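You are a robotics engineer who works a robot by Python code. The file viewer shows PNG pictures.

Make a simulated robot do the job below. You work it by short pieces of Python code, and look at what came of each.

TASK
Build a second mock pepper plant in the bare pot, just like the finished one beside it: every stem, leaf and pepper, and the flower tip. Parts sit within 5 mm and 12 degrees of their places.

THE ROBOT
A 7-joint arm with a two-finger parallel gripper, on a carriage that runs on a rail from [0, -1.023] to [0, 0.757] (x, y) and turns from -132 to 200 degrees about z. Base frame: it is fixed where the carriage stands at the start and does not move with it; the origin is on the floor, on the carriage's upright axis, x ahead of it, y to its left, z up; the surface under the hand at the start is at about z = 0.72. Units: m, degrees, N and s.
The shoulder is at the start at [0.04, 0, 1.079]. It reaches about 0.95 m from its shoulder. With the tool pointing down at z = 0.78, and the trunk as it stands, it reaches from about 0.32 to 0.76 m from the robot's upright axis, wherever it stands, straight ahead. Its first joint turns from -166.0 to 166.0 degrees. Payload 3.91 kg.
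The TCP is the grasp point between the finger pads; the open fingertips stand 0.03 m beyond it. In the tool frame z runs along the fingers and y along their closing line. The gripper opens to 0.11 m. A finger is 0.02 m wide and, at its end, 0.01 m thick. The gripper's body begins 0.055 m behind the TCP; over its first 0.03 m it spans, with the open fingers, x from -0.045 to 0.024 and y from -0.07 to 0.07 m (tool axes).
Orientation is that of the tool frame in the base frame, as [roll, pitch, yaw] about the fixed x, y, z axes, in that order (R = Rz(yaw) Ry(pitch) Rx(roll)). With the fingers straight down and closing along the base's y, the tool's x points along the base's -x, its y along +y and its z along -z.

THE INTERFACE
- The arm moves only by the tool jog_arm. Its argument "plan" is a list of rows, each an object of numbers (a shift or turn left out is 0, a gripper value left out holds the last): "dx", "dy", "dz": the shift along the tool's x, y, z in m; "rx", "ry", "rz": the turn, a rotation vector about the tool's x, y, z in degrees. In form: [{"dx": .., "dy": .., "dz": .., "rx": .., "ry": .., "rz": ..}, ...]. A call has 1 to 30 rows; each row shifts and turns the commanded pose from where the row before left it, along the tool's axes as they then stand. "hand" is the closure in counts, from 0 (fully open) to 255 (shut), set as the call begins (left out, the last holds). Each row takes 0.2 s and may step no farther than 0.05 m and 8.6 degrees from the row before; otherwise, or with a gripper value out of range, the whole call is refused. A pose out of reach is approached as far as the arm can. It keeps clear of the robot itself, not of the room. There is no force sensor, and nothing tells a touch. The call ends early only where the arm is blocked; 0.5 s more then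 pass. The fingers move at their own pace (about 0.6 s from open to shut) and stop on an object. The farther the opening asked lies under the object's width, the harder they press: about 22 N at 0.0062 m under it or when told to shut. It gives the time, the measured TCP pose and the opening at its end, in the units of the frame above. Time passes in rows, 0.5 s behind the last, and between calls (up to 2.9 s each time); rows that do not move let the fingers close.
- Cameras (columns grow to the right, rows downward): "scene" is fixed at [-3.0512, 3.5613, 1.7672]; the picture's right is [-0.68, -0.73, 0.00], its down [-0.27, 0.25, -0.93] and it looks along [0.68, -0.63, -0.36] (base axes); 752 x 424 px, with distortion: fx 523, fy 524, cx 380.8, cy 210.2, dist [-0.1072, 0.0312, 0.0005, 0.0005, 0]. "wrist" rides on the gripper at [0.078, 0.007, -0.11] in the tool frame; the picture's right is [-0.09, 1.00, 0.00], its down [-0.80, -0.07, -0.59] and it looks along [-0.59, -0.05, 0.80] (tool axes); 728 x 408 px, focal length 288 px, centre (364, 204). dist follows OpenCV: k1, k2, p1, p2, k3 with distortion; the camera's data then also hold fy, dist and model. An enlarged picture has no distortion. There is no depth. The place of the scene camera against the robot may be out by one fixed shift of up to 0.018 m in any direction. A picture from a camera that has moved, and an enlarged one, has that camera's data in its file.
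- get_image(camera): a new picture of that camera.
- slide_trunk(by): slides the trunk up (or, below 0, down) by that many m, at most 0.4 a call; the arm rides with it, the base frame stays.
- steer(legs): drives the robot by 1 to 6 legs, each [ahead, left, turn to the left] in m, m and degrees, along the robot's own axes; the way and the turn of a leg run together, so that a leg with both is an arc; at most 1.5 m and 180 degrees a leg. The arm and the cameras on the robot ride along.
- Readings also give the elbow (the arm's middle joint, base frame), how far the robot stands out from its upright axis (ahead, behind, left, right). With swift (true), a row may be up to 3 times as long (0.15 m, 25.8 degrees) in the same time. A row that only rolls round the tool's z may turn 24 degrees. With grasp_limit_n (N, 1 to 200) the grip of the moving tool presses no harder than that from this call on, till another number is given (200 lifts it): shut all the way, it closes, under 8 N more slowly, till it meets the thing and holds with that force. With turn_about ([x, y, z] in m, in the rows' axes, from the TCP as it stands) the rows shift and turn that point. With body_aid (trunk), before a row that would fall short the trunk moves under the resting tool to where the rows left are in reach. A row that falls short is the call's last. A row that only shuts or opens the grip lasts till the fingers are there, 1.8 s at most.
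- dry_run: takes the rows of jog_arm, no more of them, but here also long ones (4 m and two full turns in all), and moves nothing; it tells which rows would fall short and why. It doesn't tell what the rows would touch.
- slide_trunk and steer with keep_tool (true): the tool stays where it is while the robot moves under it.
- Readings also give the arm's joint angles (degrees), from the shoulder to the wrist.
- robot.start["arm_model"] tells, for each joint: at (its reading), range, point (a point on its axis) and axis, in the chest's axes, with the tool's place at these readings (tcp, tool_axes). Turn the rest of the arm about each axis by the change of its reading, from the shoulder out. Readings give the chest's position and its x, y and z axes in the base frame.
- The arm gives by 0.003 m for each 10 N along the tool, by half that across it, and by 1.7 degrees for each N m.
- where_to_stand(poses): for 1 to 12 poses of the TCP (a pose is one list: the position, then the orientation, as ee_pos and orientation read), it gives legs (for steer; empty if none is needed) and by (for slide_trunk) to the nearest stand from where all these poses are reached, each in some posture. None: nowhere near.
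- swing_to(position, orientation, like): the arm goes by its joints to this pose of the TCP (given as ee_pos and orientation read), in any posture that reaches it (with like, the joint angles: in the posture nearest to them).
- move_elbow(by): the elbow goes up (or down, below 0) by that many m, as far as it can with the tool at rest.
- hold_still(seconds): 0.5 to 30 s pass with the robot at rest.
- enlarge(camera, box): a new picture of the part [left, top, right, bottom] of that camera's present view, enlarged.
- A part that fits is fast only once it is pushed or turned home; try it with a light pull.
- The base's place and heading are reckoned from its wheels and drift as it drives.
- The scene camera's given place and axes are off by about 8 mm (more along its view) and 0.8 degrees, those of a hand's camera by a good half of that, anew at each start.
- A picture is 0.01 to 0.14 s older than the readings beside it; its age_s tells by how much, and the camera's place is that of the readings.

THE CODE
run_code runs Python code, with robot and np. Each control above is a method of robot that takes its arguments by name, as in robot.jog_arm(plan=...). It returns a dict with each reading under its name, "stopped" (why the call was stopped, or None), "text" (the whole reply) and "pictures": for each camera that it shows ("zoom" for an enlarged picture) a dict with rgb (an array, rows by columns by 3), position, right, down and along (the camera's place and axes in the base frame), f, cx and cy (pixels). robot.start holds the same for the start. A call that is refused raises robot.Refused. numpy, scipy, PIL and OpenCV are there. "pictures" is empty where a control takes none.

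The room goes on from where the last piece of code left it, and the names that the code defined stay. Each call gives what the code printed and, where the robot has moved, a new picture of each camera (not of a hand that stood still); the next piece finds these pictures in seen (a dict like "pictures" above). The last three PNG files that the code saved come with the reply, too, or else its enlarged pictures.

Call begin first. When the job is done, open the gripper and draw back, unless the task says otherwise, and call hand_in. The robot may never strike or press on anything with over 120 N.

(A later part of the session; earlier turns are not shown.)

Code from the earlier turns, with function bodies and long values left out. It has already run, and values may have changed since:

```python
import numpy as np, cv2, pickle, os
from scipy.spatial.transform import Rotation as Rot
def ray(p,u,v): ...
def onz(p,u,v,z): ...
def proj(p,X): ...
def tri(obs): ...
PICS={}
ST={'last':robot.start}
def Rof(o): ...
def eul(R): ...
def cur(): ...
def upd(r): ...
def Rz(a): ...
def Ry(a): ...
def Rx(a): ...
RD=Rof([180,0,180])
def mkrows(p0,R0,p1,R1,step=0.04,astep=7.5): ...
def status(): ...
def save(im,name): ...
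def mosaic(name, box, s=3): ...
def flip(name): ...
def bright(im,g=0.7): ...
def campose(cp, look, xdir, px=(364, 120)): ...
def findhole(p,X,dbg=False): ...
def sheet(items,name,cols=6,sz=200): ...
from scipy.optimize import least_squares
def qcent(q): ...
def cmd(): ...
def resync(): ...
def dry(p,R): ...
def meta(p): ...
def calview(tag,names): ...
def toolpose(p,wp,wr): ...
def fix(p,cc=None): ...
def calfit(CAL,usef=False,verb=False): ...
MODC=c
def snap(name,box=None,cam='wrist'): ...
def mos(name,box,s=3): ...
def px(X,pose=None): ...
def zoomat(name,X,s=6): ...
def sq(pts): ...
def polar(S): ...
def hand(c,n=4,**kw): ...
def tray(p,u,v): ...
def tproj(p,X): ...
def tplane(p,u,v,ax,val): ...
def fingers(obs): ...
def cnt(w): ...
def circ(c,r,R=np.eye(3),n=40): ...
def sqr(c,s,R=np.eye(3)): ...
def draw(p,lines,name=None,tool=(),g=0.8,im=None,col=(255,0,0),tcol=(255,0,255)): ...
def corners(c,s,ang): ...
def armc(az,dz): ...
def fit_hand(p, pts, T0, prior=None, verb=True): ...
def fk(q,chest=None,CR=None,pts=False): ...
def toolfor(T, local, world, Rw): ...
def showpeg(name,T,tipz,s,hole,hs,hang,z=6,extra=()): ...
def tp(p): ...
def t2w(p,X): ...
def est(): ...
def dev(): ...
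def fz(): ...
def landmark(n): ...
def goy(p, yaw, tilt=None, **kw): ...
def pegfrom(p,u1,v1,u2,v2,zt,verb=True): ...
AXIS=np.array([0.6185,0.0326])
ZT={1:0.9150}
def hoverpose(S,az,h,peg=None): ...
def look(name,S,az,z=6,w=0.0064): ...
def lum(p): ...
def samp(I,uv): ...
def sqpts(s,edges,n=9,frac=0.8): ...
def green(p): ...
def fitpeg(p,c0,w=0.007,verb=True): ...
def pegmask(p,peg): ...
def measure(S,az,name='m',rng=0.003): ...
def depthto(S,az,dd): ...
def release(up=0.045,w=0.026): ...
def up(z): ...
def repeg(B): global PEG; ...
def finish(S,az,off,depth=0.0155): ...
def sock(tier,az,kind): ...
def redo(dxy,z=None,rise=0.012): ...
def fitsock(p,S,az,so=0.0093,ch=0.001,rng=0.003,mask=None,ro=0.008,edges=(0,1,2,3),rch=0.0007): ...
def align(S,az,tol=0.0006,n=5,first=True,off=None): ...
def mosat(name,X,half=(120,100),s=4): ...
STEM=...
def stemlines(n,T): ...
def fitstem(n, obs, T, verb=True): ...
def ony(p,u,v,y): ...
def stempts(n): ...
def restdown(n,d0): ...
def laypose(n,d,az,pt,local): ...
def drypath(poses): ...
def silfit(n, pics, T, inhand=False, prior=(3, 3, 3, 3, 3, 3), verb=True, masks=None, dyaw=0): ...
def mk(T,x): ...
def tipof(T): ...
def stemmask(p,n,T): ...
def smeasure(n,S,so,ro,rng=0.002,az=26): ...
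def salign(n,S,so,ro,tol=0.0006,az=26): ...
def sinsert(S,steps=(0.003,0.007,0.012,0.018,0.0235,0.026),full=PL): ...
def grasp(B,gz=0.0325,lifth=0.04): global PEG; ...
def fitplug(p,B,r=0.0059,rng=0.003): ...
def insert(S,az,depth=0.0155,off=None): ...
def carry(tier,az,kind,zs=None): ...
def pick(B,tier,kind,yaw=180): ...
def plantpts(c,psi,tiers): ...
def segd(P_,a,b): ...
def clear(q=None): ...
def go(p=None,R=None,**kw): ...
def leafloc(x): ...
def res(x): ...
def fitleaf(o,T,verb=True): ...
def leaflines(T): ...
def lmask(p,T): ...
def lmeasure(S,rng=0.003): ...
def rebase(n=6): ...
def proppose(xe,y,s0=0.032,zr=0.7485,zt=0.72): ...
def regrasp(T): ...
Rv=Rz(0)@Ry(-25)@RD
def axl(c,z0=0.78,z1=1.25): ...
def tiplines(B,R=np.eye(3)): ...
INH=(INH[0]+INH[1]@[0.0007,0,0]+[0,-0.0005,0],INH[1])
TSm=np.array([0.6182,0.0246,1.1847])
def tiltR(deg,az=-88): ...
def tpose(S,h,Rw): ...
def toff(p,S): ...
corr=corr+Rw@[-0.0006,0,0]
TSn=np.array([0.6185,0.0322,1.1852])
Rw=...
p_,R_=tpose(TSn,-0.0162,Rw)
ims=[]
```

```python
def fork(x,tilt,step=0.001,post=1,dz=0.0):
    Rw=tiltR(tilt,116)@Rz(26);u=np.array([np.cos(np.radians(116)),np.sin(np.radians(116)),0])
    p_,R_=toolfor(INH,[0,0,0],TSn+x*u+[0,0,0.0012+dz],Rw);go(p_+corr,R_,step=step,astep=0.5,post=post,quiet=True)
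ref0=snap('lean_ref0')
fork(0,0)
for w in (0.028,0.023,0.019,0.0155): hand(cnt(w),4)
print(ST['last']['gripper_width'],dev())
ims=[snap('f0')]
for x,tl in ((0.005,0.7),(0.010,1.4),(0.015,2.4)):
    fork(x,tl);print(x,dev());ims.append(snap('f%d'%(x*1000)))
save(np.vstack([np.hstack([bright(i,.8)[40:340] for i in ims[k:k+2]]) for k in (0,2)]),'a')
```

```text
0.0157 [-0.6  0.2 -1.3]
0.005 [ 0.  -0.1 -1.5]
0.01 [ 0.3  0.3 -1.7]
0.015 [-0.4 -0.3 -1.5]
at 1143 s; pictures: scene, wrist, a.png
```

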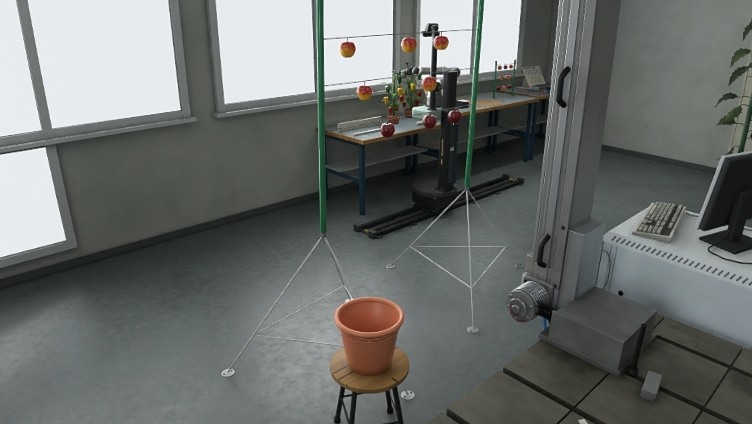

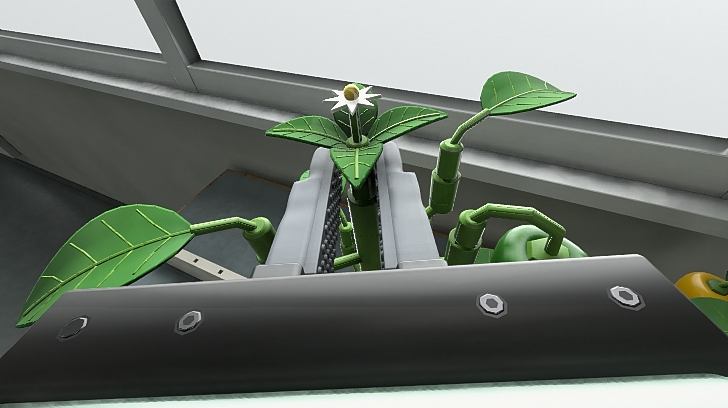

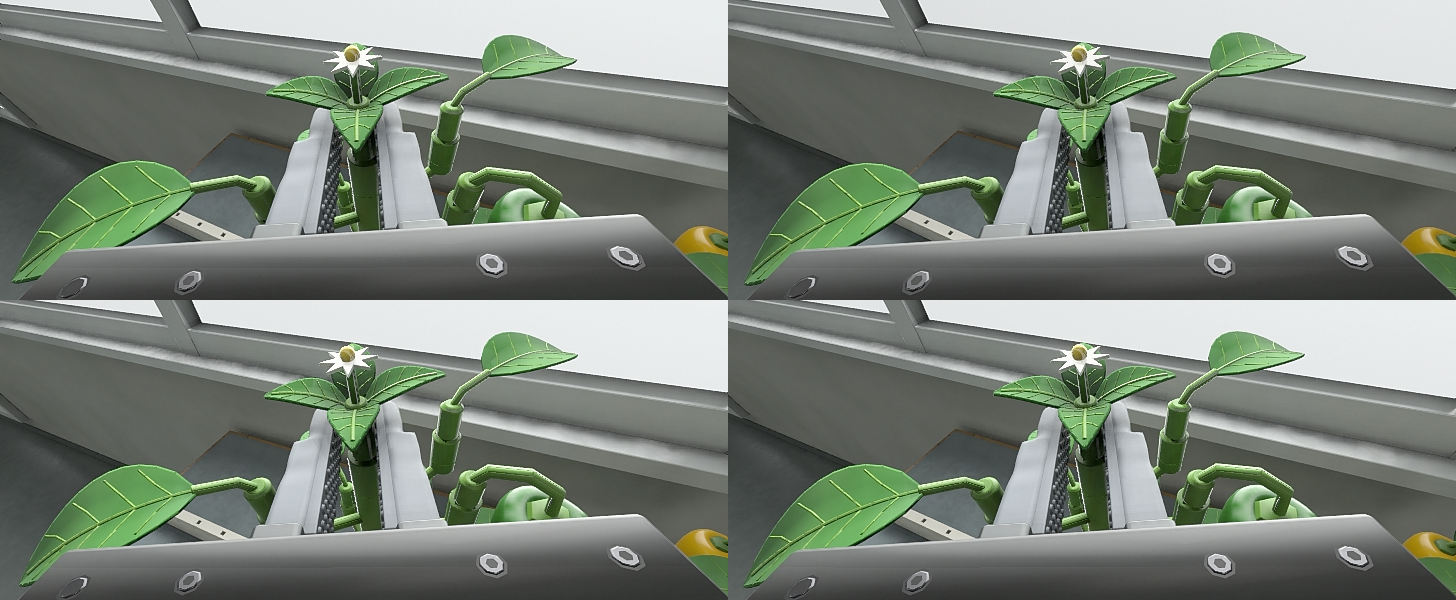

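```python
FT=np.array([[0.05*np.cos(np.radians(a)),0.05*np.sin(np.radians(a)),z] for a,z in((141,-0.0125+0.0193),(-39,-0.0125+0.0193),(-84,-0.021+0.0193))])
p0=PICS['f0'];uv0=proj(p0,TSn+FT);print(uv0.round(1))
def track(p,p0,uv0,h=13,s=22):
    g0=cv2.resize(p0['rgb'],None,fx=4,fy=4,interpolation=cv2.INTER_CUBIC);g1=cv2.resize(p['rgb'],None,fx=4,fy=4,interpolation=cv2.INTER_CUBIC);out=[]
    for u,v in np.round(uv0).astype(int):
        t=g0[4*(v-h):4*(v+h),4*(u-h):4*(u+h)];w=g1[4*(v-h-s):4*(v+h+s),4*(u-h-s):4*(u+h+s)]
        m=cv2.matchTemplate(w,t,cv2.TM_CCOEFF_NORMED);j,i=np.unravel_index(m.argmax(),m.shape);out.append([i/4-s,j/4-s])
    return uv0+np.array(out)
def t4pose(p):
    uv=track(p,p0,uv0)
    def res(x): return np.r_[(proj(p,TSn+np.r_[x[:2]/1000,0]+FT@Rot.from_rotvec(x[2:],degrees=True).as_matrix().T)-uv).ravel(),x[4]*0.3,(Rz(-26)@x[2:])[1]*0.5]
    s=least_squares(res,np.zeros(5));x=s.x
    return 'd26,d116',(Rz(-26)@np.r_[x[:2],0])[:2].round(1),'tilt116',round(-(Rz(-26)@x[2:])[0],2),'res',np.abs(s.fun).max().round(1)
for k in ('lean_ref0','f0','f5','f10','f15'): print(k,t4pose(PICS[k]))
for x,tl in ((0.018,3.2),(0.021,3.8)):
    fork(x,tl);p=snap('f%d'%(x*1000));print(x,dev(),t4pose(p))
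```

```text
[[254.4 221.8]
 [445.4 146. ]
 [465.7 211.5]]
lean_ref0 ('d26,d116', array([-5.3,  0.7]), 'tilt116', np.float64(4.74), 'res', np.float64(10.6))
f0 ('d26,d116', array([0., 0.]), 'tilt116', np.float64(-0.0), 'res', np.float64(0.0))
f5 ('d26,d116', array([-0.2,  4.3]), 'tilt116', np.float64(0.61), 'res', np.float64(0.2))
f10 ('d26,d116', array([0. , 9.4]), 'tilt116', np.float64(1.02), 'res', np.float64(0.4))
f15 ('d26,d116', array([ 0.1, 14.4]), 'tilt116', np.float64(3.2), 'res', np.float64(0.3))
0.018 [ 0.2 -0.8 -1.8] ('d26,d116', array([-0.1, 17.2]), 'tilt116', np.float64(3.35), 'res', np.float64(0.2))
CLOSE {'upper': np.float64(0.391), 'fore': np.float64(0.121), 'wrist': np.float64(0.029), 'elbow': array([ 0.12, -0.27,  1.23])}
0.021 [-0.6 -0.2 -2.1] ('d26,d116', array([-0.4, 20.9]), 'tilt116', np.float64(3.8), 'res', np.float64(0.3))
at 1146 s; pictures: scene, wrist
```

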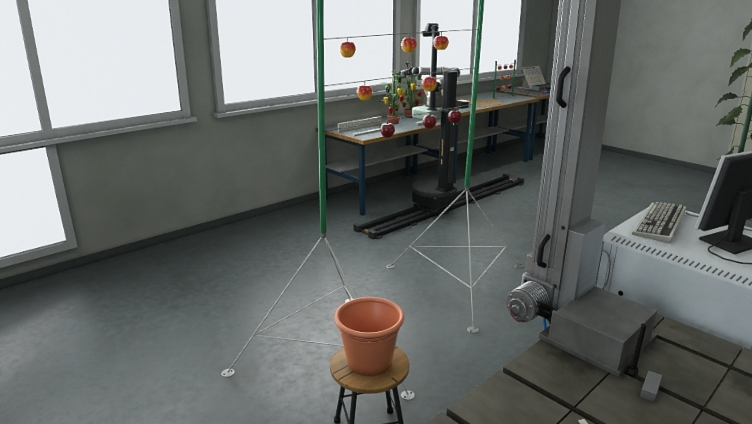

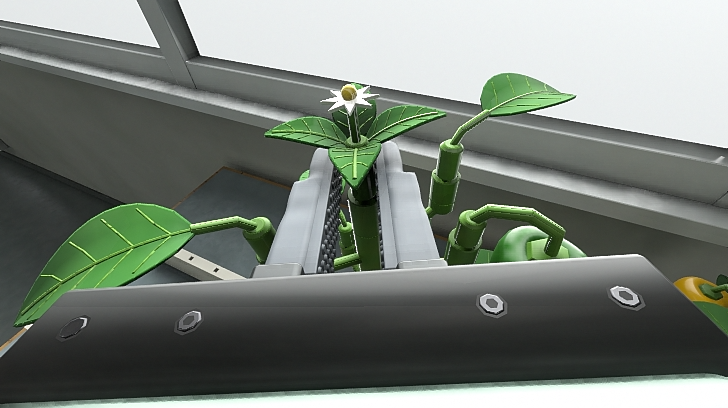

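```python
for x,tl in ((0.023,4.2),(0.025,4.8),(0.027,5.4)):
    fork(x,tl);p=snap('f%d'%(x*1000));d=dev();print(x,d,(Rz(-26)@d).round(1),t4pose(p))
    if (Rz(-26)@d)[1]<-1.5: break
b=zoomat('b',est()+cur()[1]@INH[0],4);save(bright(b,.7),'a')
```

```text
go err mm [-0.4  0.3 -3.1] deg 0.28 w 0.0157 q [82.7, 75.5, 99.3, 126.4, -138.3, 21.7, -116.9]
CLOSE {'upper': np.float64(0.391), 'fore': np.float64(0.121), 'wrist': np.float64(0.028), 'elbow': array([ 0.12, -0.27,  1.23])}
0.023 [-0.2 -0.5 -2.1] [-0.4 -0.4 -2.1] ('d26,d116', array([-0.8, 22.4]), 'tilt116', np.float64(4.11), 'res', np.float64(0.4))
CLOSE {'upper': np.float64(0.39), 'fore': np.float64(0.121), 'wrist': np.float64(0.027), 'elbow': array([ 0.12, -0.27,  1.23])}
0.025 [-0.8 -0.5 -1.7] [-0.9 -0.1 -1.7] ('d26,d116', array([-1.1, 24.5]), 'tilt116', np.float64(5.79), 'res', np.float64(0.2))
CLOSE {'upper': np.float64(0.389), 'fore': np.float64(0.119), 'wrist': np.float64(0.026), 'elbow': array([ 0.13, -0.27,  1.23])}
0.027 [-0.6  0.  -1.8] [-0.5  0.3 -1.8] ('d26,d116', array([-0.4, 26.9]), 'tilt116', np.float64(6.64), 'res', np.float64(0.1))
at 1148 s; pictures: scene, wrist, a.png
```

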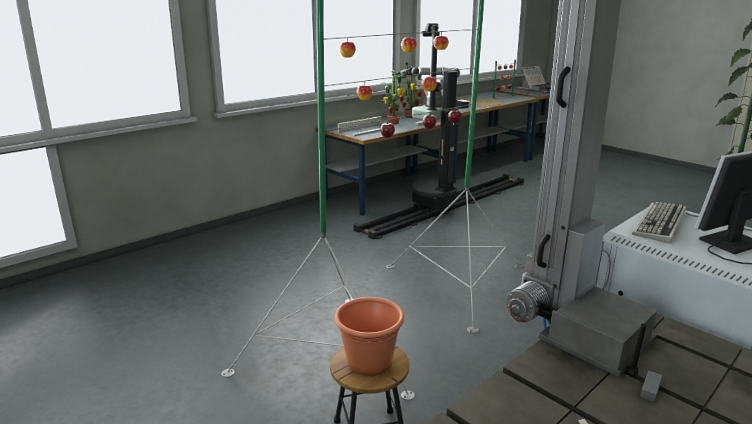

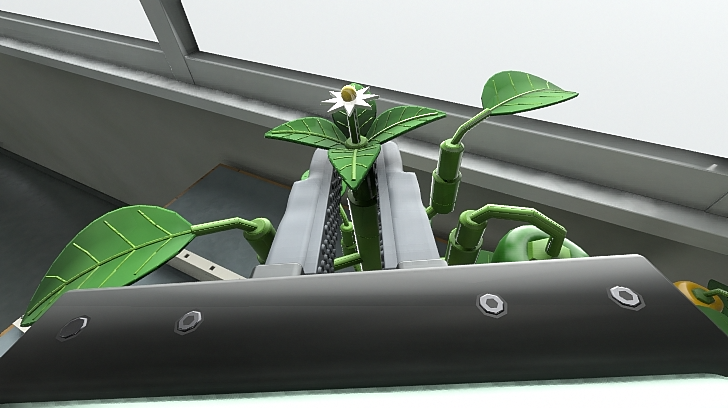

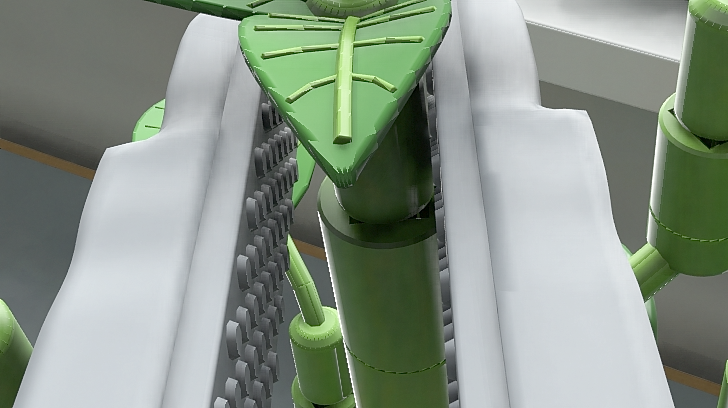

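```python
fork(0.028,5.7);p=snap('f28');print(dev(),t4pose(p))
for x,tl in ((0.024,4.5),(0.020,3.6),(0.015,2.6),(0.010,1.6),(0.006,0.9),(0.003,0.4),(0.001,0)):
    fork(x,tl,step=0.0008);p=snap('g%d'%(x*1000));print(x,dev(),t4pose(p))
for w in (0.019,0.0225,0.026,0.030,0.034):
    hand(cnt(w),5);p=snap('h%d'%(w*1000));print(w,t4pose(p))
```

```text
CLOSE {'upper': np.float64(0.389), 'fore': np.float64(0.118), 'wrist': np.float64(0.024), 'elbow': array([ 0.13, -0.27,  1.23])}
[-0.3 -0.1 -2. ] ('d26,d116', array([-1. , 27.6]), 'tilt116', np.float64(5.62), 'res', np.float64(0.4))
CLOSE {'upper': np.float64(0.391), 'fore': np.float64(0.121), 'wrist': np.float64(0.028), 'elbow': array([ 0.12, -0.27,  1.23])}
0.024 [-0.2 -0.9 -1.5] ('d26,d116', array([-0.7, 23.2]), 'tilt116', np.float64(5.44), 'res', np.float64(0.0))
go err mm [ 0.4  1.5 -2.9] deg 0.43 w 0.0157 q [82.8, 75.9, 99.1, 126.1, -138.3, 21.1, -116.7]
CLOSE {'upper': np.float64(0.391), 'fore': np.float64(0.121), 'wrist': np.float64(0.029), 'elbow': array([ 0.12, -0.27,  1.23])}
0.02 [ 0.2  0.4 -2.6] ('d26,d116', array([-0.1, 19.8]), 'tilt116', np.float64(3.33), 'res', np.float64(0.2))
0.015 [-0.5  0.3 -1.4] ('d26,d116', array([-0.7, 14.7]), 'tilt116', np.float64(2.72), 'res', np.float64(0.2))
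go err mm [-0.3 -1.4 -3.2] deg 0.2 w 0.0157 q [83.4, 74.7, 98.2, 124.4, -136.0, 18.3, -116.6]
0.01 [-0.2 -1.4 -2.4] ('d26,d116', array([-0.9,  8.8]), 'tilt116', np.float64(1.58), 'res', np.float64(0.1))
0.006 [ 0.3 -0.6 -1. ] ('d26,d116', array([-0.4,  5.1]), 'tilt116', np.float64(1.4), 'res', np.float64(0.1))
0.003 [ 0.6 -0.8 -1.5] ('d26,d116', array([-0. ,  1.7]), 'tilt116', np.float64(-0.59), 'res', np.float64(0.3))
0.001 [ 0.1 -1.4 -1.3] ('d26,d116', array([-0.8,  0.9]), 'tilt116', np.float64(-0.81), 'res', np.float64(0.2))
0.019 ('d26,d116', array([-0.8,  0.9]), 'tilt116', np.float64(-0.65), 'res', np.float64(0.2))
0.0225 ('d26,d116', array([-0.8,  0.9]), 'tilt116', np.float64(-0.65), 'res', np.float64(0.2))
0.026 ('d26,d116', array([-0.9,  1. ]), 'tilt116', np.float64(-0.27), 'res', np.float64(0.1))
0.03 ('d26,d116', array([-1. ,  0.8]), 'tilt116', np.float64(-0.34), 'res', np.float64(0.2))
0.034 ('d26,d116', array([-3.9, -2.1]), 'tilt116', np.float64(1.96), 'res', np.float64(8.2))
at 1166 s; pictures: scene, wrist
```

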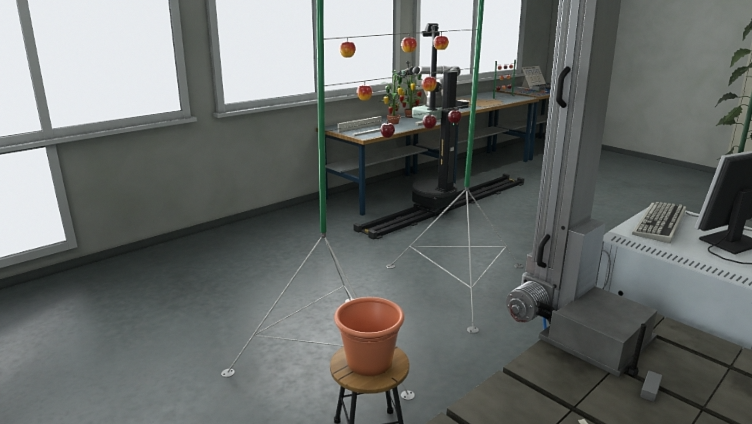

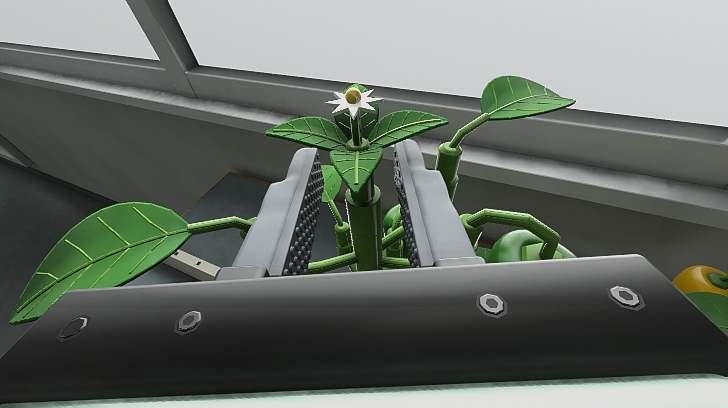

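```python
hand(cnt(0.028),4)
a=snap('c0',[273,75,455,260]);print(t4pose(snap('x')))
upd(robot.hold_still(seconds=30))
b=snap('c1',[273,75,455,260]);print(t4pose(snap('x')))
d=np.abs(a['rgb'].astype(int)-b['rgb']).sum(2).clip(0,255).astype(np.uint8)
save(np.vstack([np.hstack([a['rgb'],b['rgb']]),np.hstack([np.dstack([d]*3),np.dstack([d*0]*3)])]),'a')
```

```text
('d26,d116', array([-0.9,  0.9]), 'tilt116', np.float64(-0.45), 'res', np.float64(0.0))
('d26,d116', array([-0.9,  0.9]), 'tilt116', np.float64(-0.45), 'res', np.float64(0.0))
at 1197 s; pictures: scene, wrist, a.png
```

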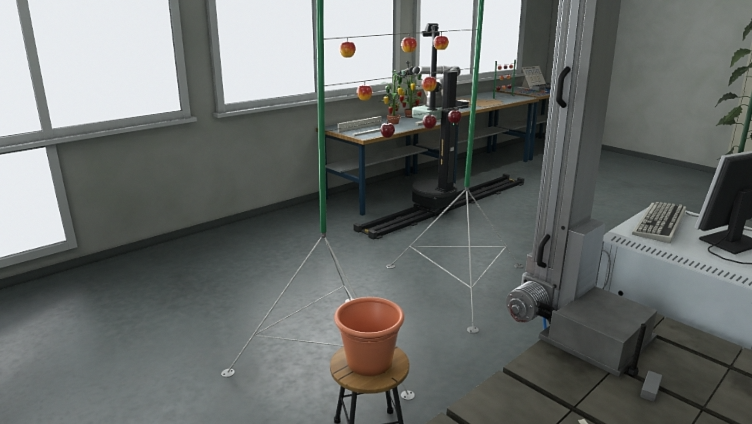

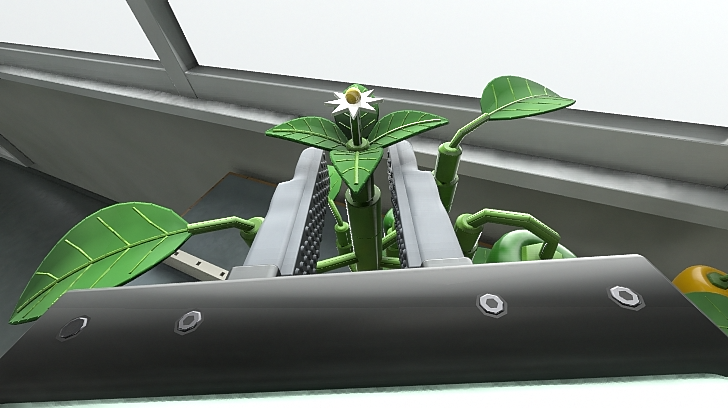

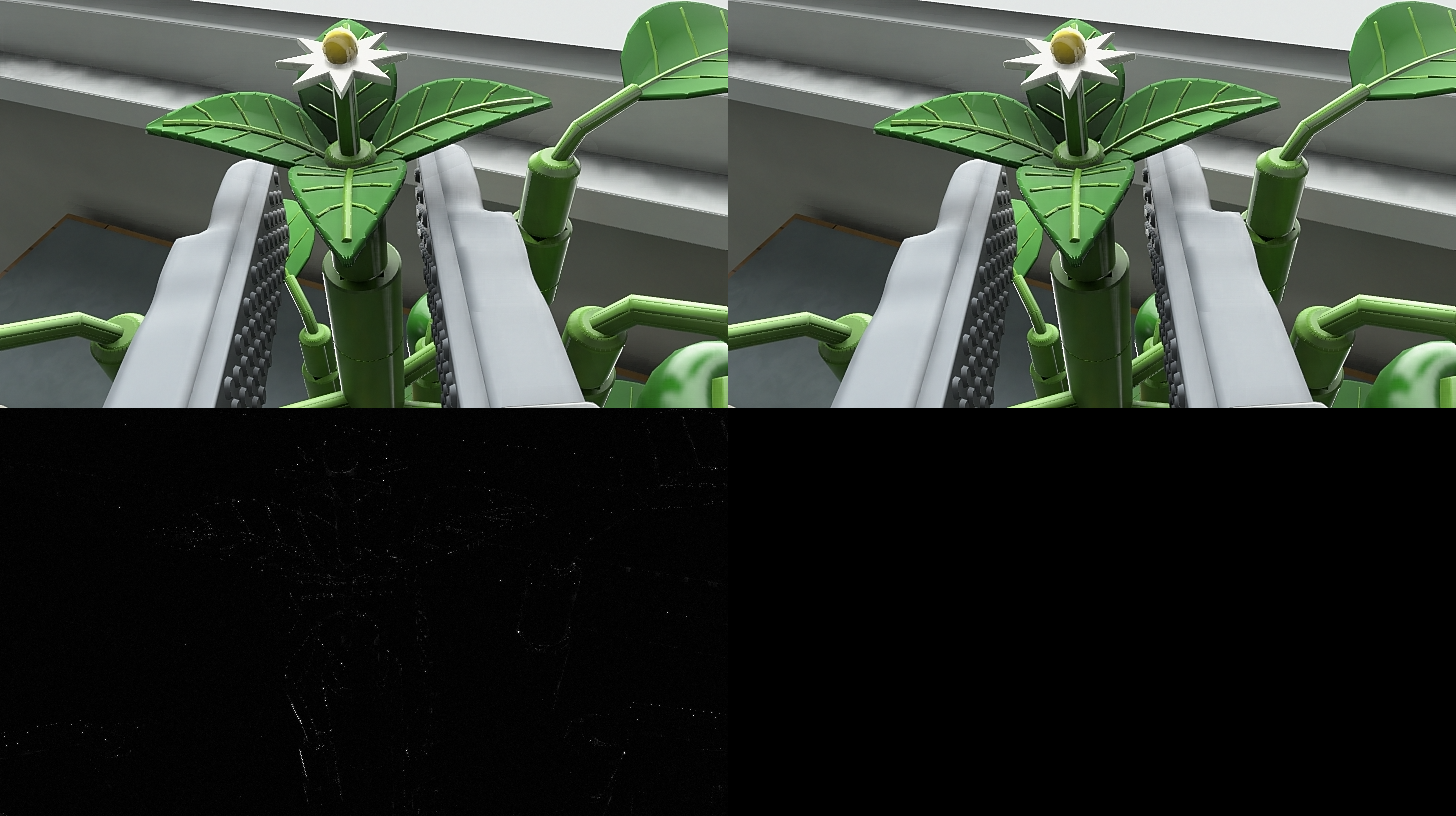

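```python
p_,R_=cmd()
print(drypath([(p_-0.075*R_[:,2],R_),(p_-0.075*R_[:,2]+[0,0,0.10],R_)]))
go(p_-0.035*R_[:,2],R_,step=0.005);print(clear())
go(p_-0.075*R_[:,2],R_,step=0.01,post=1);print(clear())
a=snap('a');b=zoomat('b',TSn+[0,0,0.015],4)
save(np.vstack([bright(b,.8),draw(b,tiplines(TSn,Rz(26))[:2]+[circ(TSn,0.0085)]+axl(TSn[:2]))]),'a')
```

```text
2
every row is in reach
go err mm [-0.3  0.7 -0.8] deg 0.45 w 0.0278 q [90.1, 71.7, 98.6, 126.6, -132.5, 13.0, -116.2]
{'upper': np.float64(0.406), 'fore': np.float64(0.145), 'wrist': np.float64(0.066), 'elbow': array([ 0.08, -0.27,  1.26])}
go err mm [ 0.3 -1.2 -1.8] deg 0.36 w 0.0278 q [97.7, 68.8, 99.9, 130.2, -130.3, 8.4, -116.1]
{'upper': np.float64(0.412), 'fore': np.float64(0.18), 'wrist': np.float64(0.094), 'elbow': array([ 0.03, -0.27,  1.28])}
at 1200 s; pictures: scene, wrist, a.png
```

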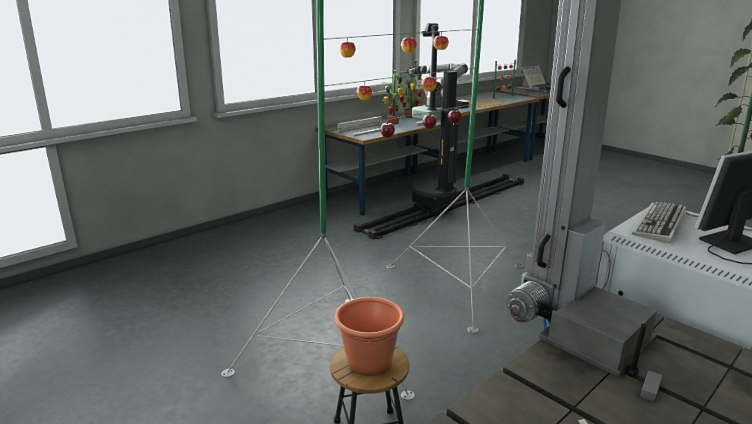

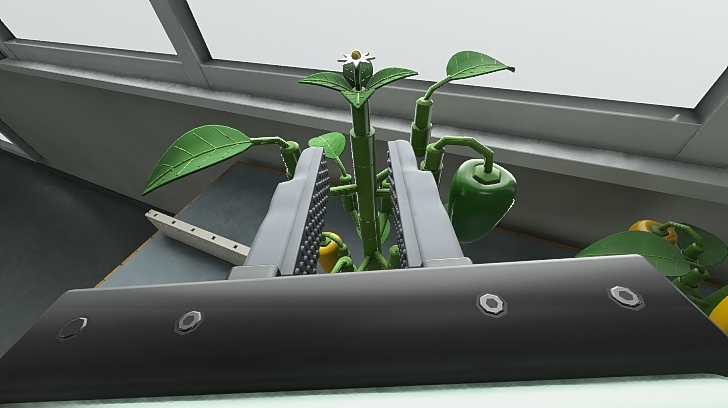

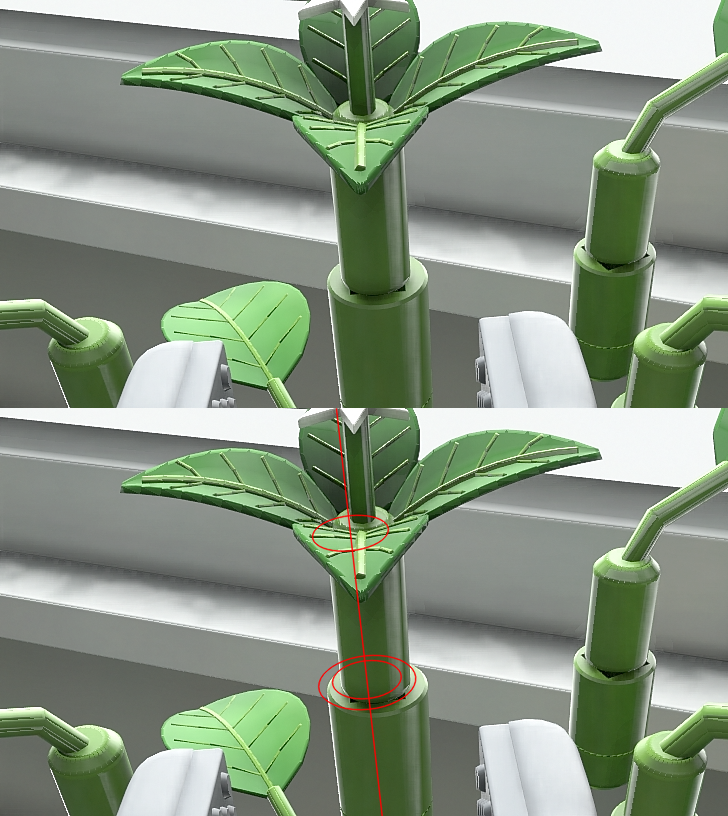

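```python
p_,R_=cmd()
pth=[(p_+[0,0,0.12],R_),([0.50,0.06,1.34],Rz(180)@Ry(40)@RD),([0.44,0.10,1.33],Rz(160)@RD),([0.44,0.08,1.33],Rz(80)@RD),([0.44,0.05,1.32],Rz(0)@RD)]
print(drypath(pth))
for q_ in pth[:3]:
    go(*q_);print(clear())
ST['yaw']=160
```

```text
13
every row is in reach
go err mm [ 0.4  1.1 -1.4] deg 0.5 w 0.0278 q [108.7, 41.3, 105.9, 120.6, -119.1, -12.5, -104.1]
{'upper': np.float64(0.413), 'fore': np.float64(0.243), 'wrist': np.float64(0.157), 'elbow': array([-0.  , -0.15,  1.43])}
go err mm [ 11.8 -21.9  -4.2] deg 14.41 w 0.0278 q [155.4, 13.7, 147.9, 115.3, -162.1, -27.7, -28.9]
{'upper': np.float64(0.413), 'fore': np.float64(0.26), 'wrist': np.float64(0.162), 'elbow': array([-0.01,  0.05,  1.51])}
go err mm [ 71.2 -63.6   5.4] deg 57.43 w 0.0278 q [155.5, 13.5, 147.8, 114.9, -162.5, -28.6, -28.4]
{'upper': np.float64(0.413), 'fore': np.float64(0.261), 'wrist': np.float64(0.162), 'elbow': array([-0.  ,  0.05,  1.51])}
at 1203 s; pictures: scene, wrist
```

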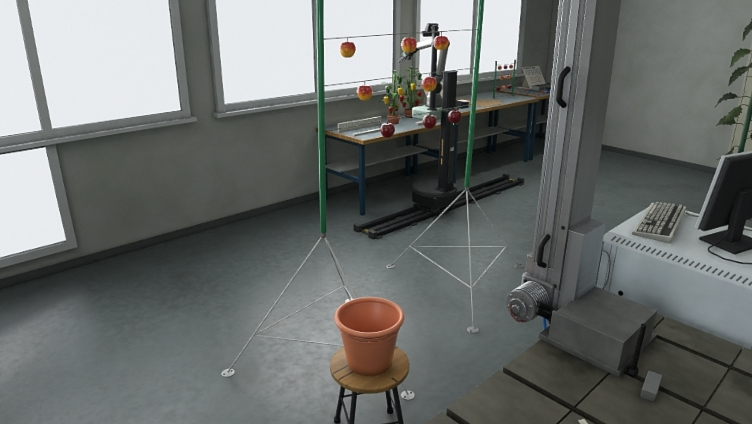

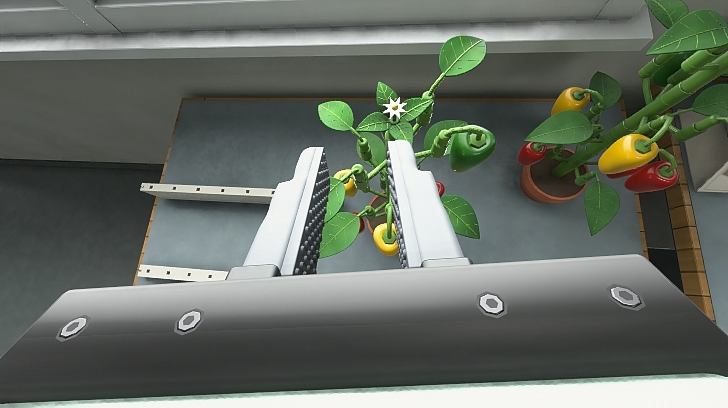

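```python
print(ST['last']['text']);resync()
r=upd(robot.steer(legs=[[0,0.5,0]]));resync();status()
r=upd(robot.swing_to(position=[0.43,0.55,1.30],orientation=list(eul(Rv)),like=[10,-10,0,112,0,50,-5]));resync();status();print(clear())
```

```text
clock: 1203.1
ee_pos: [0.5112, 0.0364, 1.3354]
orientation: [-176.0, -51.2, 4.8]
gripper_width: 0.0278
joint angles: [155.5, 13.5, 147.8, 114.9, -162.5, -28.6, -28.4]
elbow: [-0.0053, 0.0461, 1.5075]
out of reach, approached as far as the arm can: row 1 (row 1: joint 3, 5 at its end (1 is at the shoulder); short by 0.012 m and 7.0 degrees)
joints allow a turn about the tool's z of: [200.0, -140.0]
trunk travel left (down, up): [-0.579, 0.011]
robot x, y, heading: [0.0006, 0.0871, 0.2]
stands out: [0.543, 0.209, 0.879, 1.322]
chest position: [-0.0003, 0.088, 1.1334]
chest axes: [[1.0, 0.0025, -0.0001], [-0.0025, 1.0, 0.0], [0.0001, 0.0, 1.0]]
t 1206.2 pos [0.5128, 0.5389, 1.3368] ori [-176.1, -51.2, 4.7] w 0.0278 q [155.4, 13.5, 147.8, 114.9, -162.6, -28.5, -28.3] base [0.0017, 0.5891, 0.0] stopped None
t 1213.0 pos [0.429, 0.5508, 1.2993] ori [-179.9, 25.1, -179.7] w 0.0278 q [7.7, -14.1, 0.1, 114.1, 3.8, 55.1, -9.1] base [0.0017, 0.5896, 0.0] stopped None
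{'upper': np.float64(0.587), 'fore': np.float64(0.495), 'wrist': np.float64(0.438), 'elbow': array([-0.02,  0.6 ,  1.51])}
at 1213 s; pictures: scene, wrist
```

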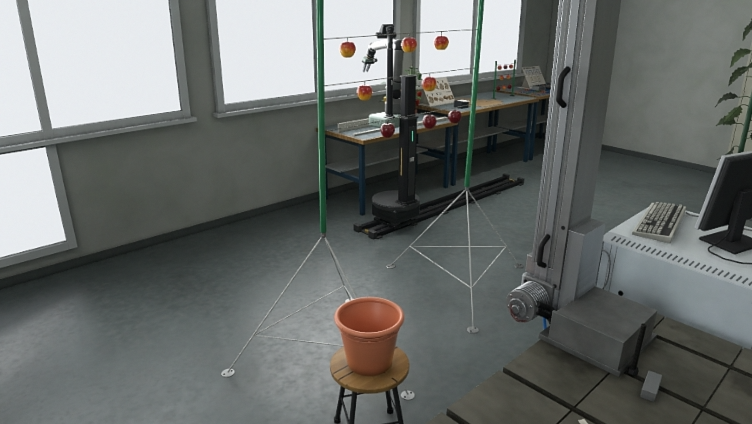

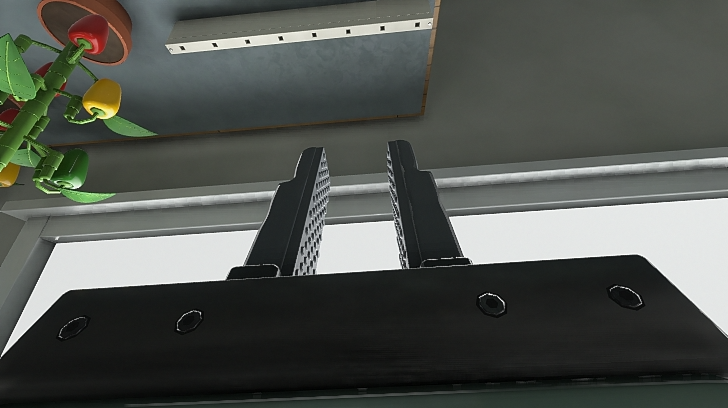

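```python
hand(0,3);ST['yaw']=0
r=upd(robot.steer(legs=[[0,-0.25,0]]));rebase()
def nominal(C,psi):
    Ls=axl(C[:2])
    for k in (1,2,3,4):
        Ls.append(circ(np.r_[C[:2],ZT[k]],STEM[k]['r']))
        for a,kind in STEM[k]['arms']:
            s=np.r_[C[:2]+0.05*np.array([np.cos(np.radians(a+psi)),np.sin(np.radians(a+psi))]),ZT[k]-(0.0125 if kind=='L' else 0.021)]
            Ls.append(circ(s+[0,0,0.0175],0.006))
    return Ls
def viewpose(az,d=0.2076,z=1.285): return np.r_[AXIS+d*np.array([np.cos(np.radians(az)),np.sin(np.radians(az))]),z],Rz(az-180)@Rv
print(drypath([viewpose(124)]))
go(*viewpose(124),post=2);print(clear())
p=mos('fin1',[235,0,505,270],4)
im=draw(p,nominal(AXIS,26));save(np.ascontiguousarray(im[::-1,::-1]),'a')
```

```text
rebased [0.43   0.3002 1.3006] [-179.8333   25.1334 -179.7333] [0.3449 0.221  0.5195]
3
every row is in reach
go err mm [ 1.2 -0.  -0.8] deg 0.1 w 0.1099 q [15.6, 3.1, 7.1, 99.3, -21.0, 61.7, 55.1]
{'upper': np.float64(0.444), 'fore': np.float64(0.265), 'wrist': np.float64(0.162), 'elbow': array([0.1 , 0.33, 1.51])}
at 1230 s; pictures: scene, wrist, a.png
```

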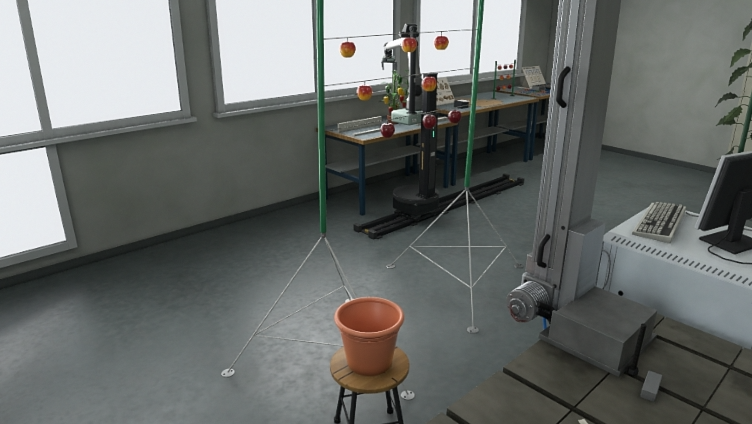

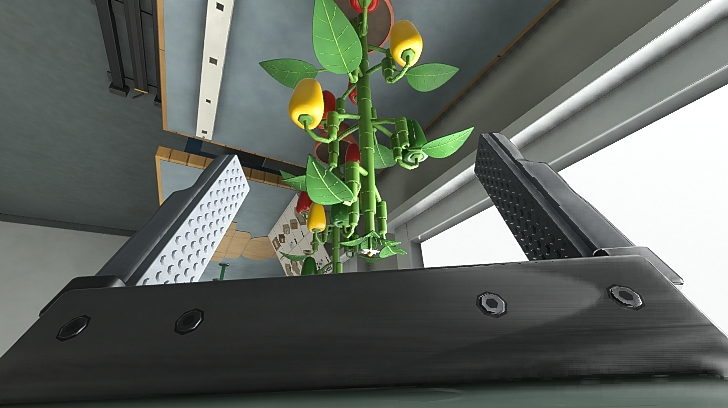

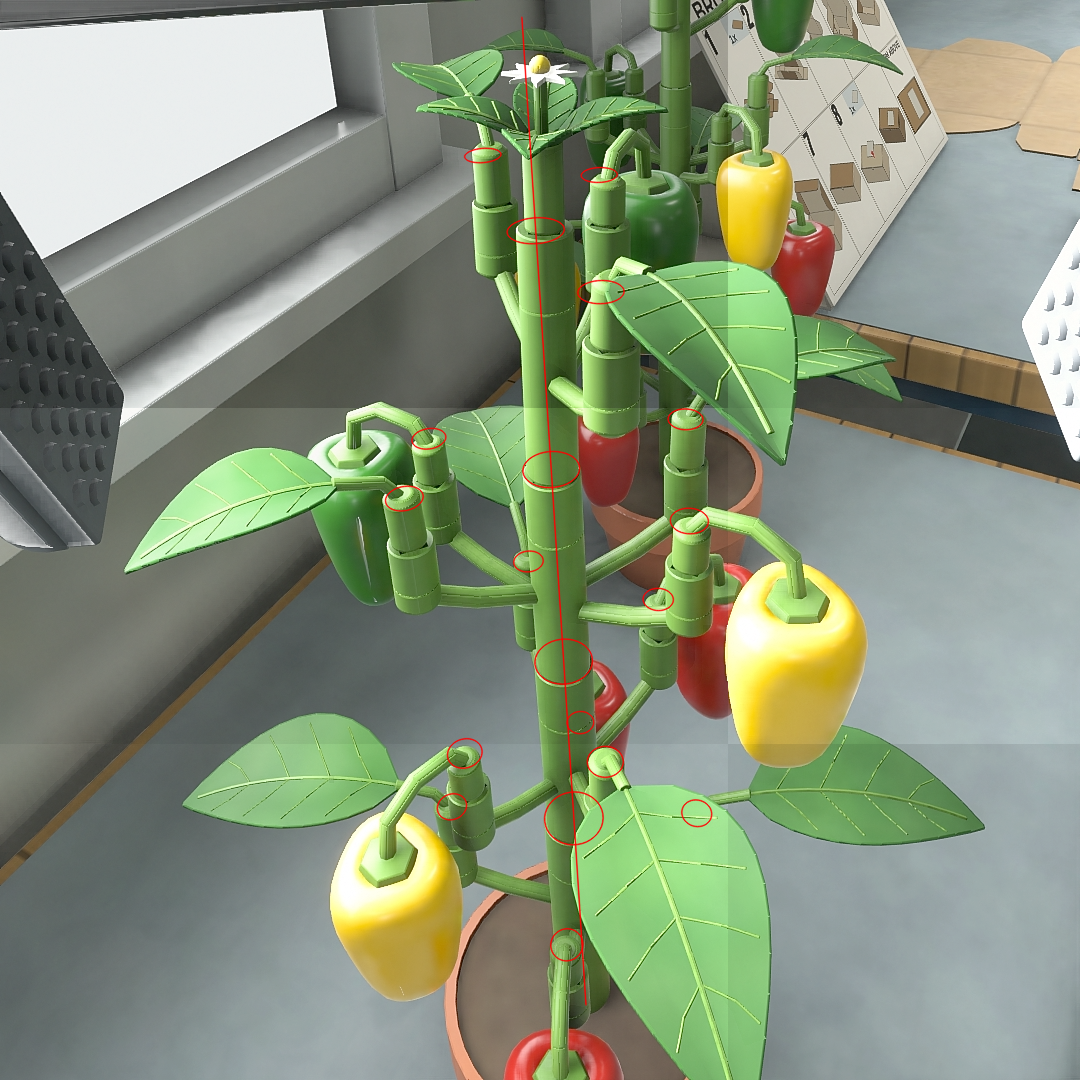

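```python
go([0.43,0.25,1.31],Rv,quiet=True)
r=upd(robot.steer(legs=[[0,-0.30,0]]));rebase()
go(*viewpose(214,z=1.28),post=2);print(clear())
p=mos('fin2',[250,0,490,270],4)
im=draw(p,nominal(AXIS,26));im2=draw(PICS['lean2'],nominal(MODC,-8))
save(np.ascontiguousarray(im[::-1,::-1]),'a');save(np.ascontiguousarray(im2[::-1,::-1]),'b')
```

```text
rebased [ 0.4297 -0.0495  1.31  ] [179.9334  25.2167 179.9668] [0.501  0.3597 0.2579]
go err mm [-0.7  0.8 -1.6] deg 0.41 w 0.1099 q [9.0, -3.4, -17.5, 107.2, 23.0, 64.9, -68.1]
{'upper': np.float64(0.41), 'fore': np.float64(0.31), 'wrist': np.float64(0.217), 'elbow': array([0.05, 0.03, 1.51])}
at 1245 s; pictures: scene, wrist, a.png, b.png
```

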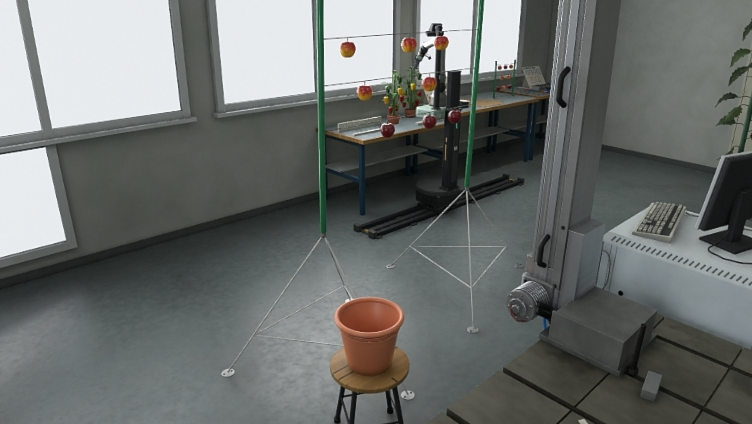

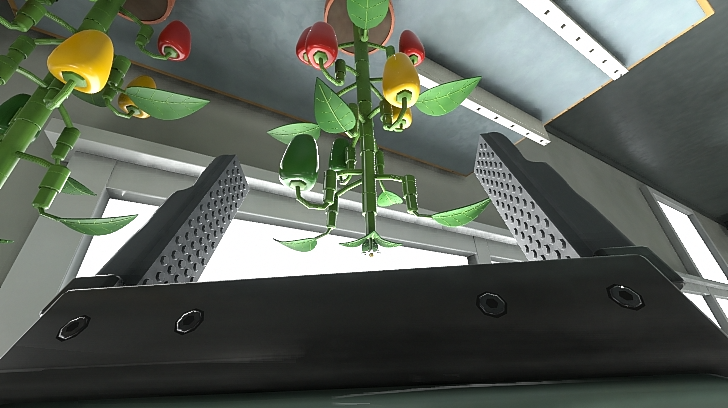

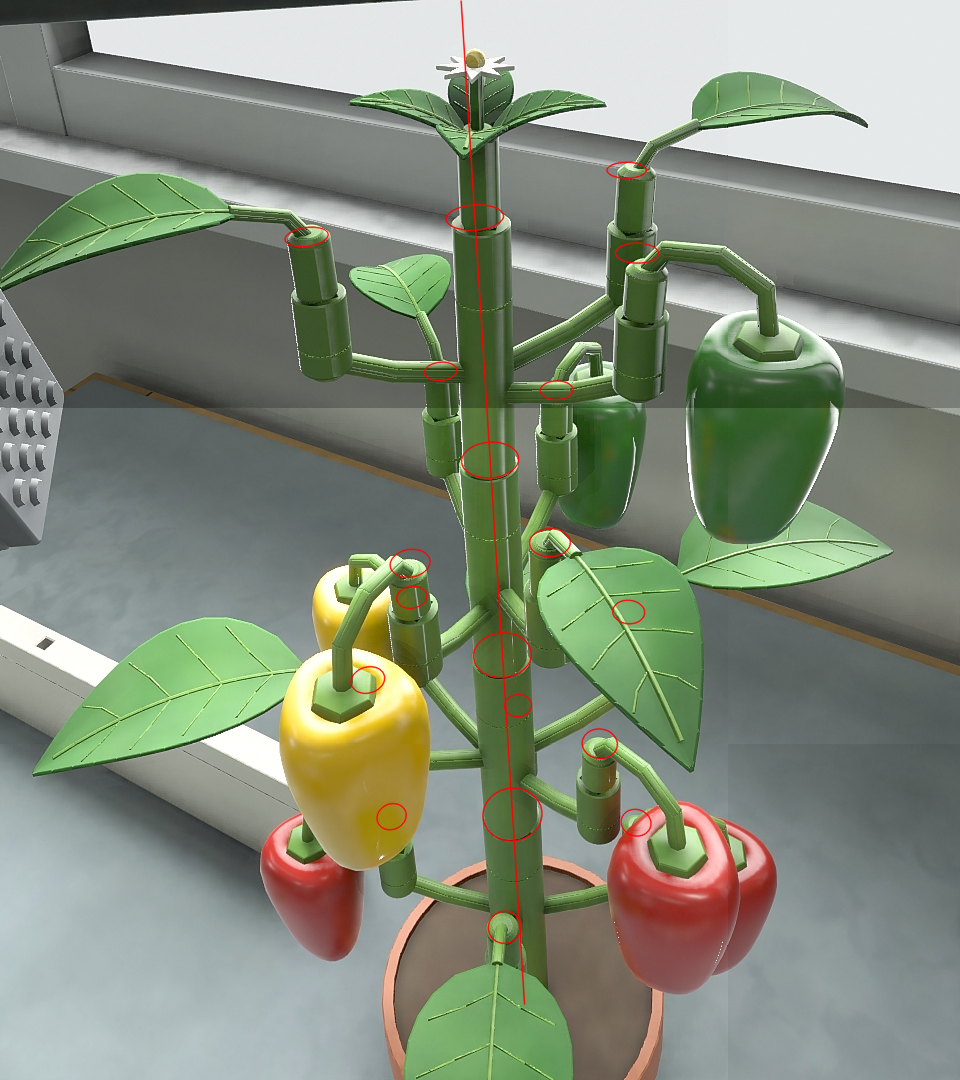

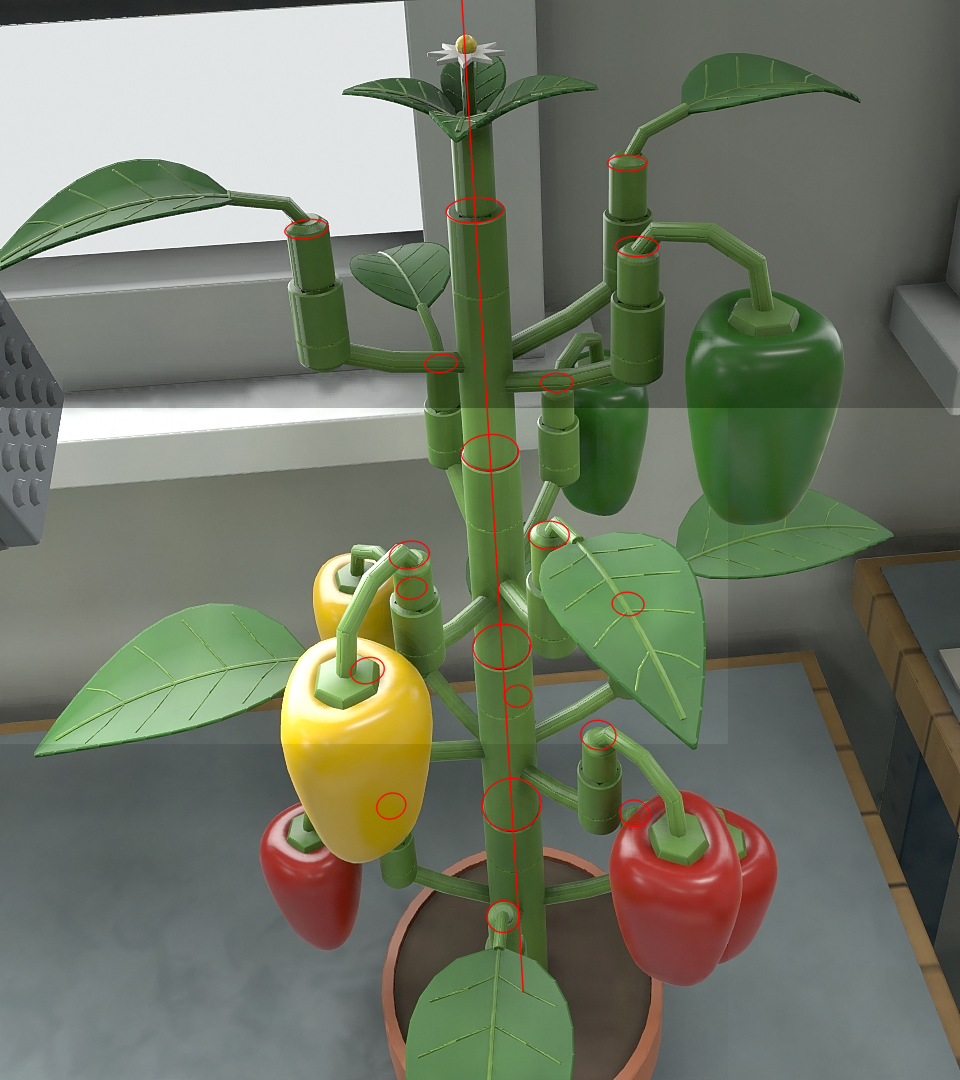

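```python
upd(robot.hold_still(seconds=10))
q=mos('fin3',[250,0,490,270],4)
d=np.abs(q['rgb'].astype(int)-PICS['fin2']['rgb']).sum(2);print('changed px',(d>90).mean())
go([0.38,-0.10,1.31],Rz(10)@Rv,post=2);print(clear());status()
```

```text
changed px 0.03505111882716049
go err mm [ 0.2 -0.6 -1. ] deg 0.35 w 0.1099 q [13.4, -15.8, -13.9, 113.4, 12.6, 62.5, -41.0]
{'upper': np.float64(0.41), 'fore': np.float64(0.362), 'wrist': np.float64(0.272), 'elbow': array([-0.03,  0.05,  1.51])}
t 1256.8 pos [0.3802, -0.1006, 1.309] ori [179.7, 24.8, -170.2] w 0.1099 q [13.4, -15.8, -13.9, 113.4, 12.6, 62.5, -41.0] base [-0.0014, 0.038, 0.2] stopped None
at 1257 s; pictures: scene, wrist, 1718_zoom.png, 1719_zoom.png, 1720_zoom.png
```

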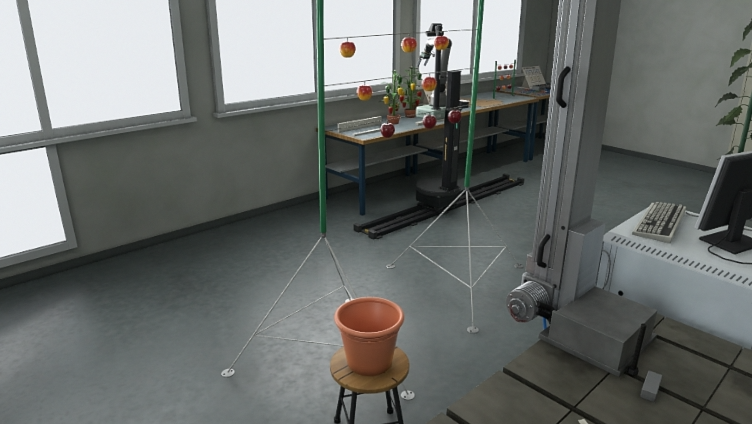

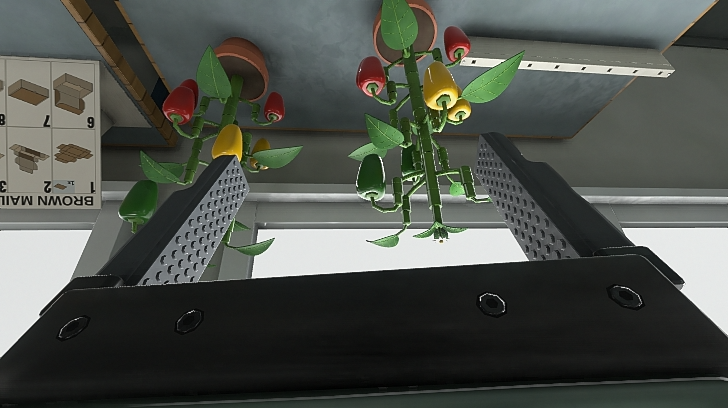

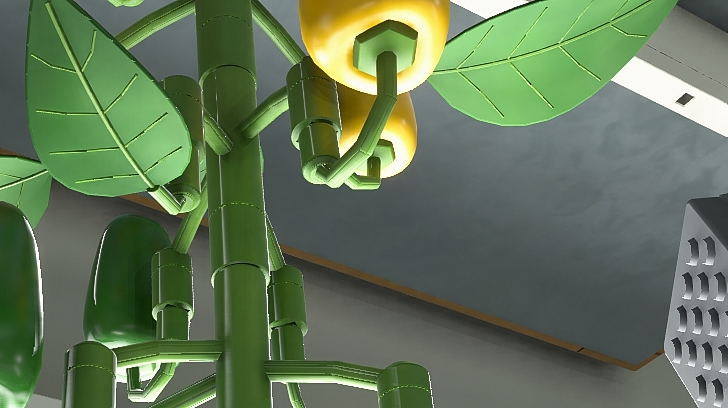

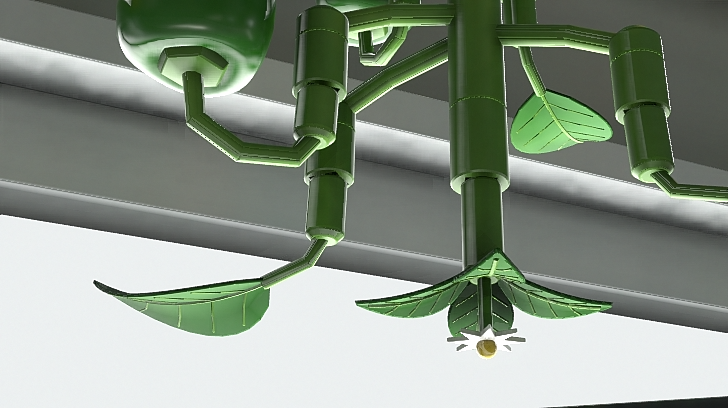

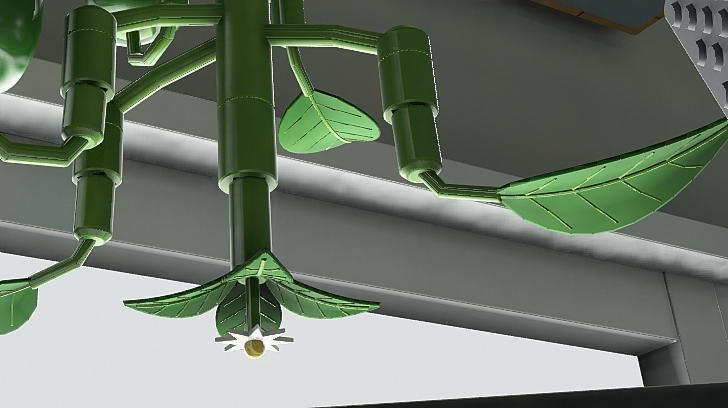

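```python
g0=PICS['fin2']['rgb'];g1=PICS['fin3']['rgb']
for nm,(u,v) in dict(blossom=(485,1018),top=(478,856),pepper=(195,735),leafA=(652,840),t3top=(468,615)).items():
    t=g0[v-25:v+25,u-35:u+35];w=g1[v-37:v+37,u-47:u+47]
    m=cv2.matchTemplate(w,t,cv2.TM_CCOEFF_NORMED);j,i=np.unravel_index(m.argmax(),m.shape);print(nm,i-12,j-12,round(float(m.max()),3),t.mean().round(0),g1[v-25:v+25,u-35:u+35].mean().round(0))
```

```text
blossom 2 0 0.973 180.0 178.0
top 1 0 0.96 78.0 76.0
pepper 1 0 0.99 114.0 120.0
leafA 2 0 0.976 96.0 96.0
t3top 1 0 0.873 81.0 80.0
at 1257 s; pictures: none, as the robot has not moved
```

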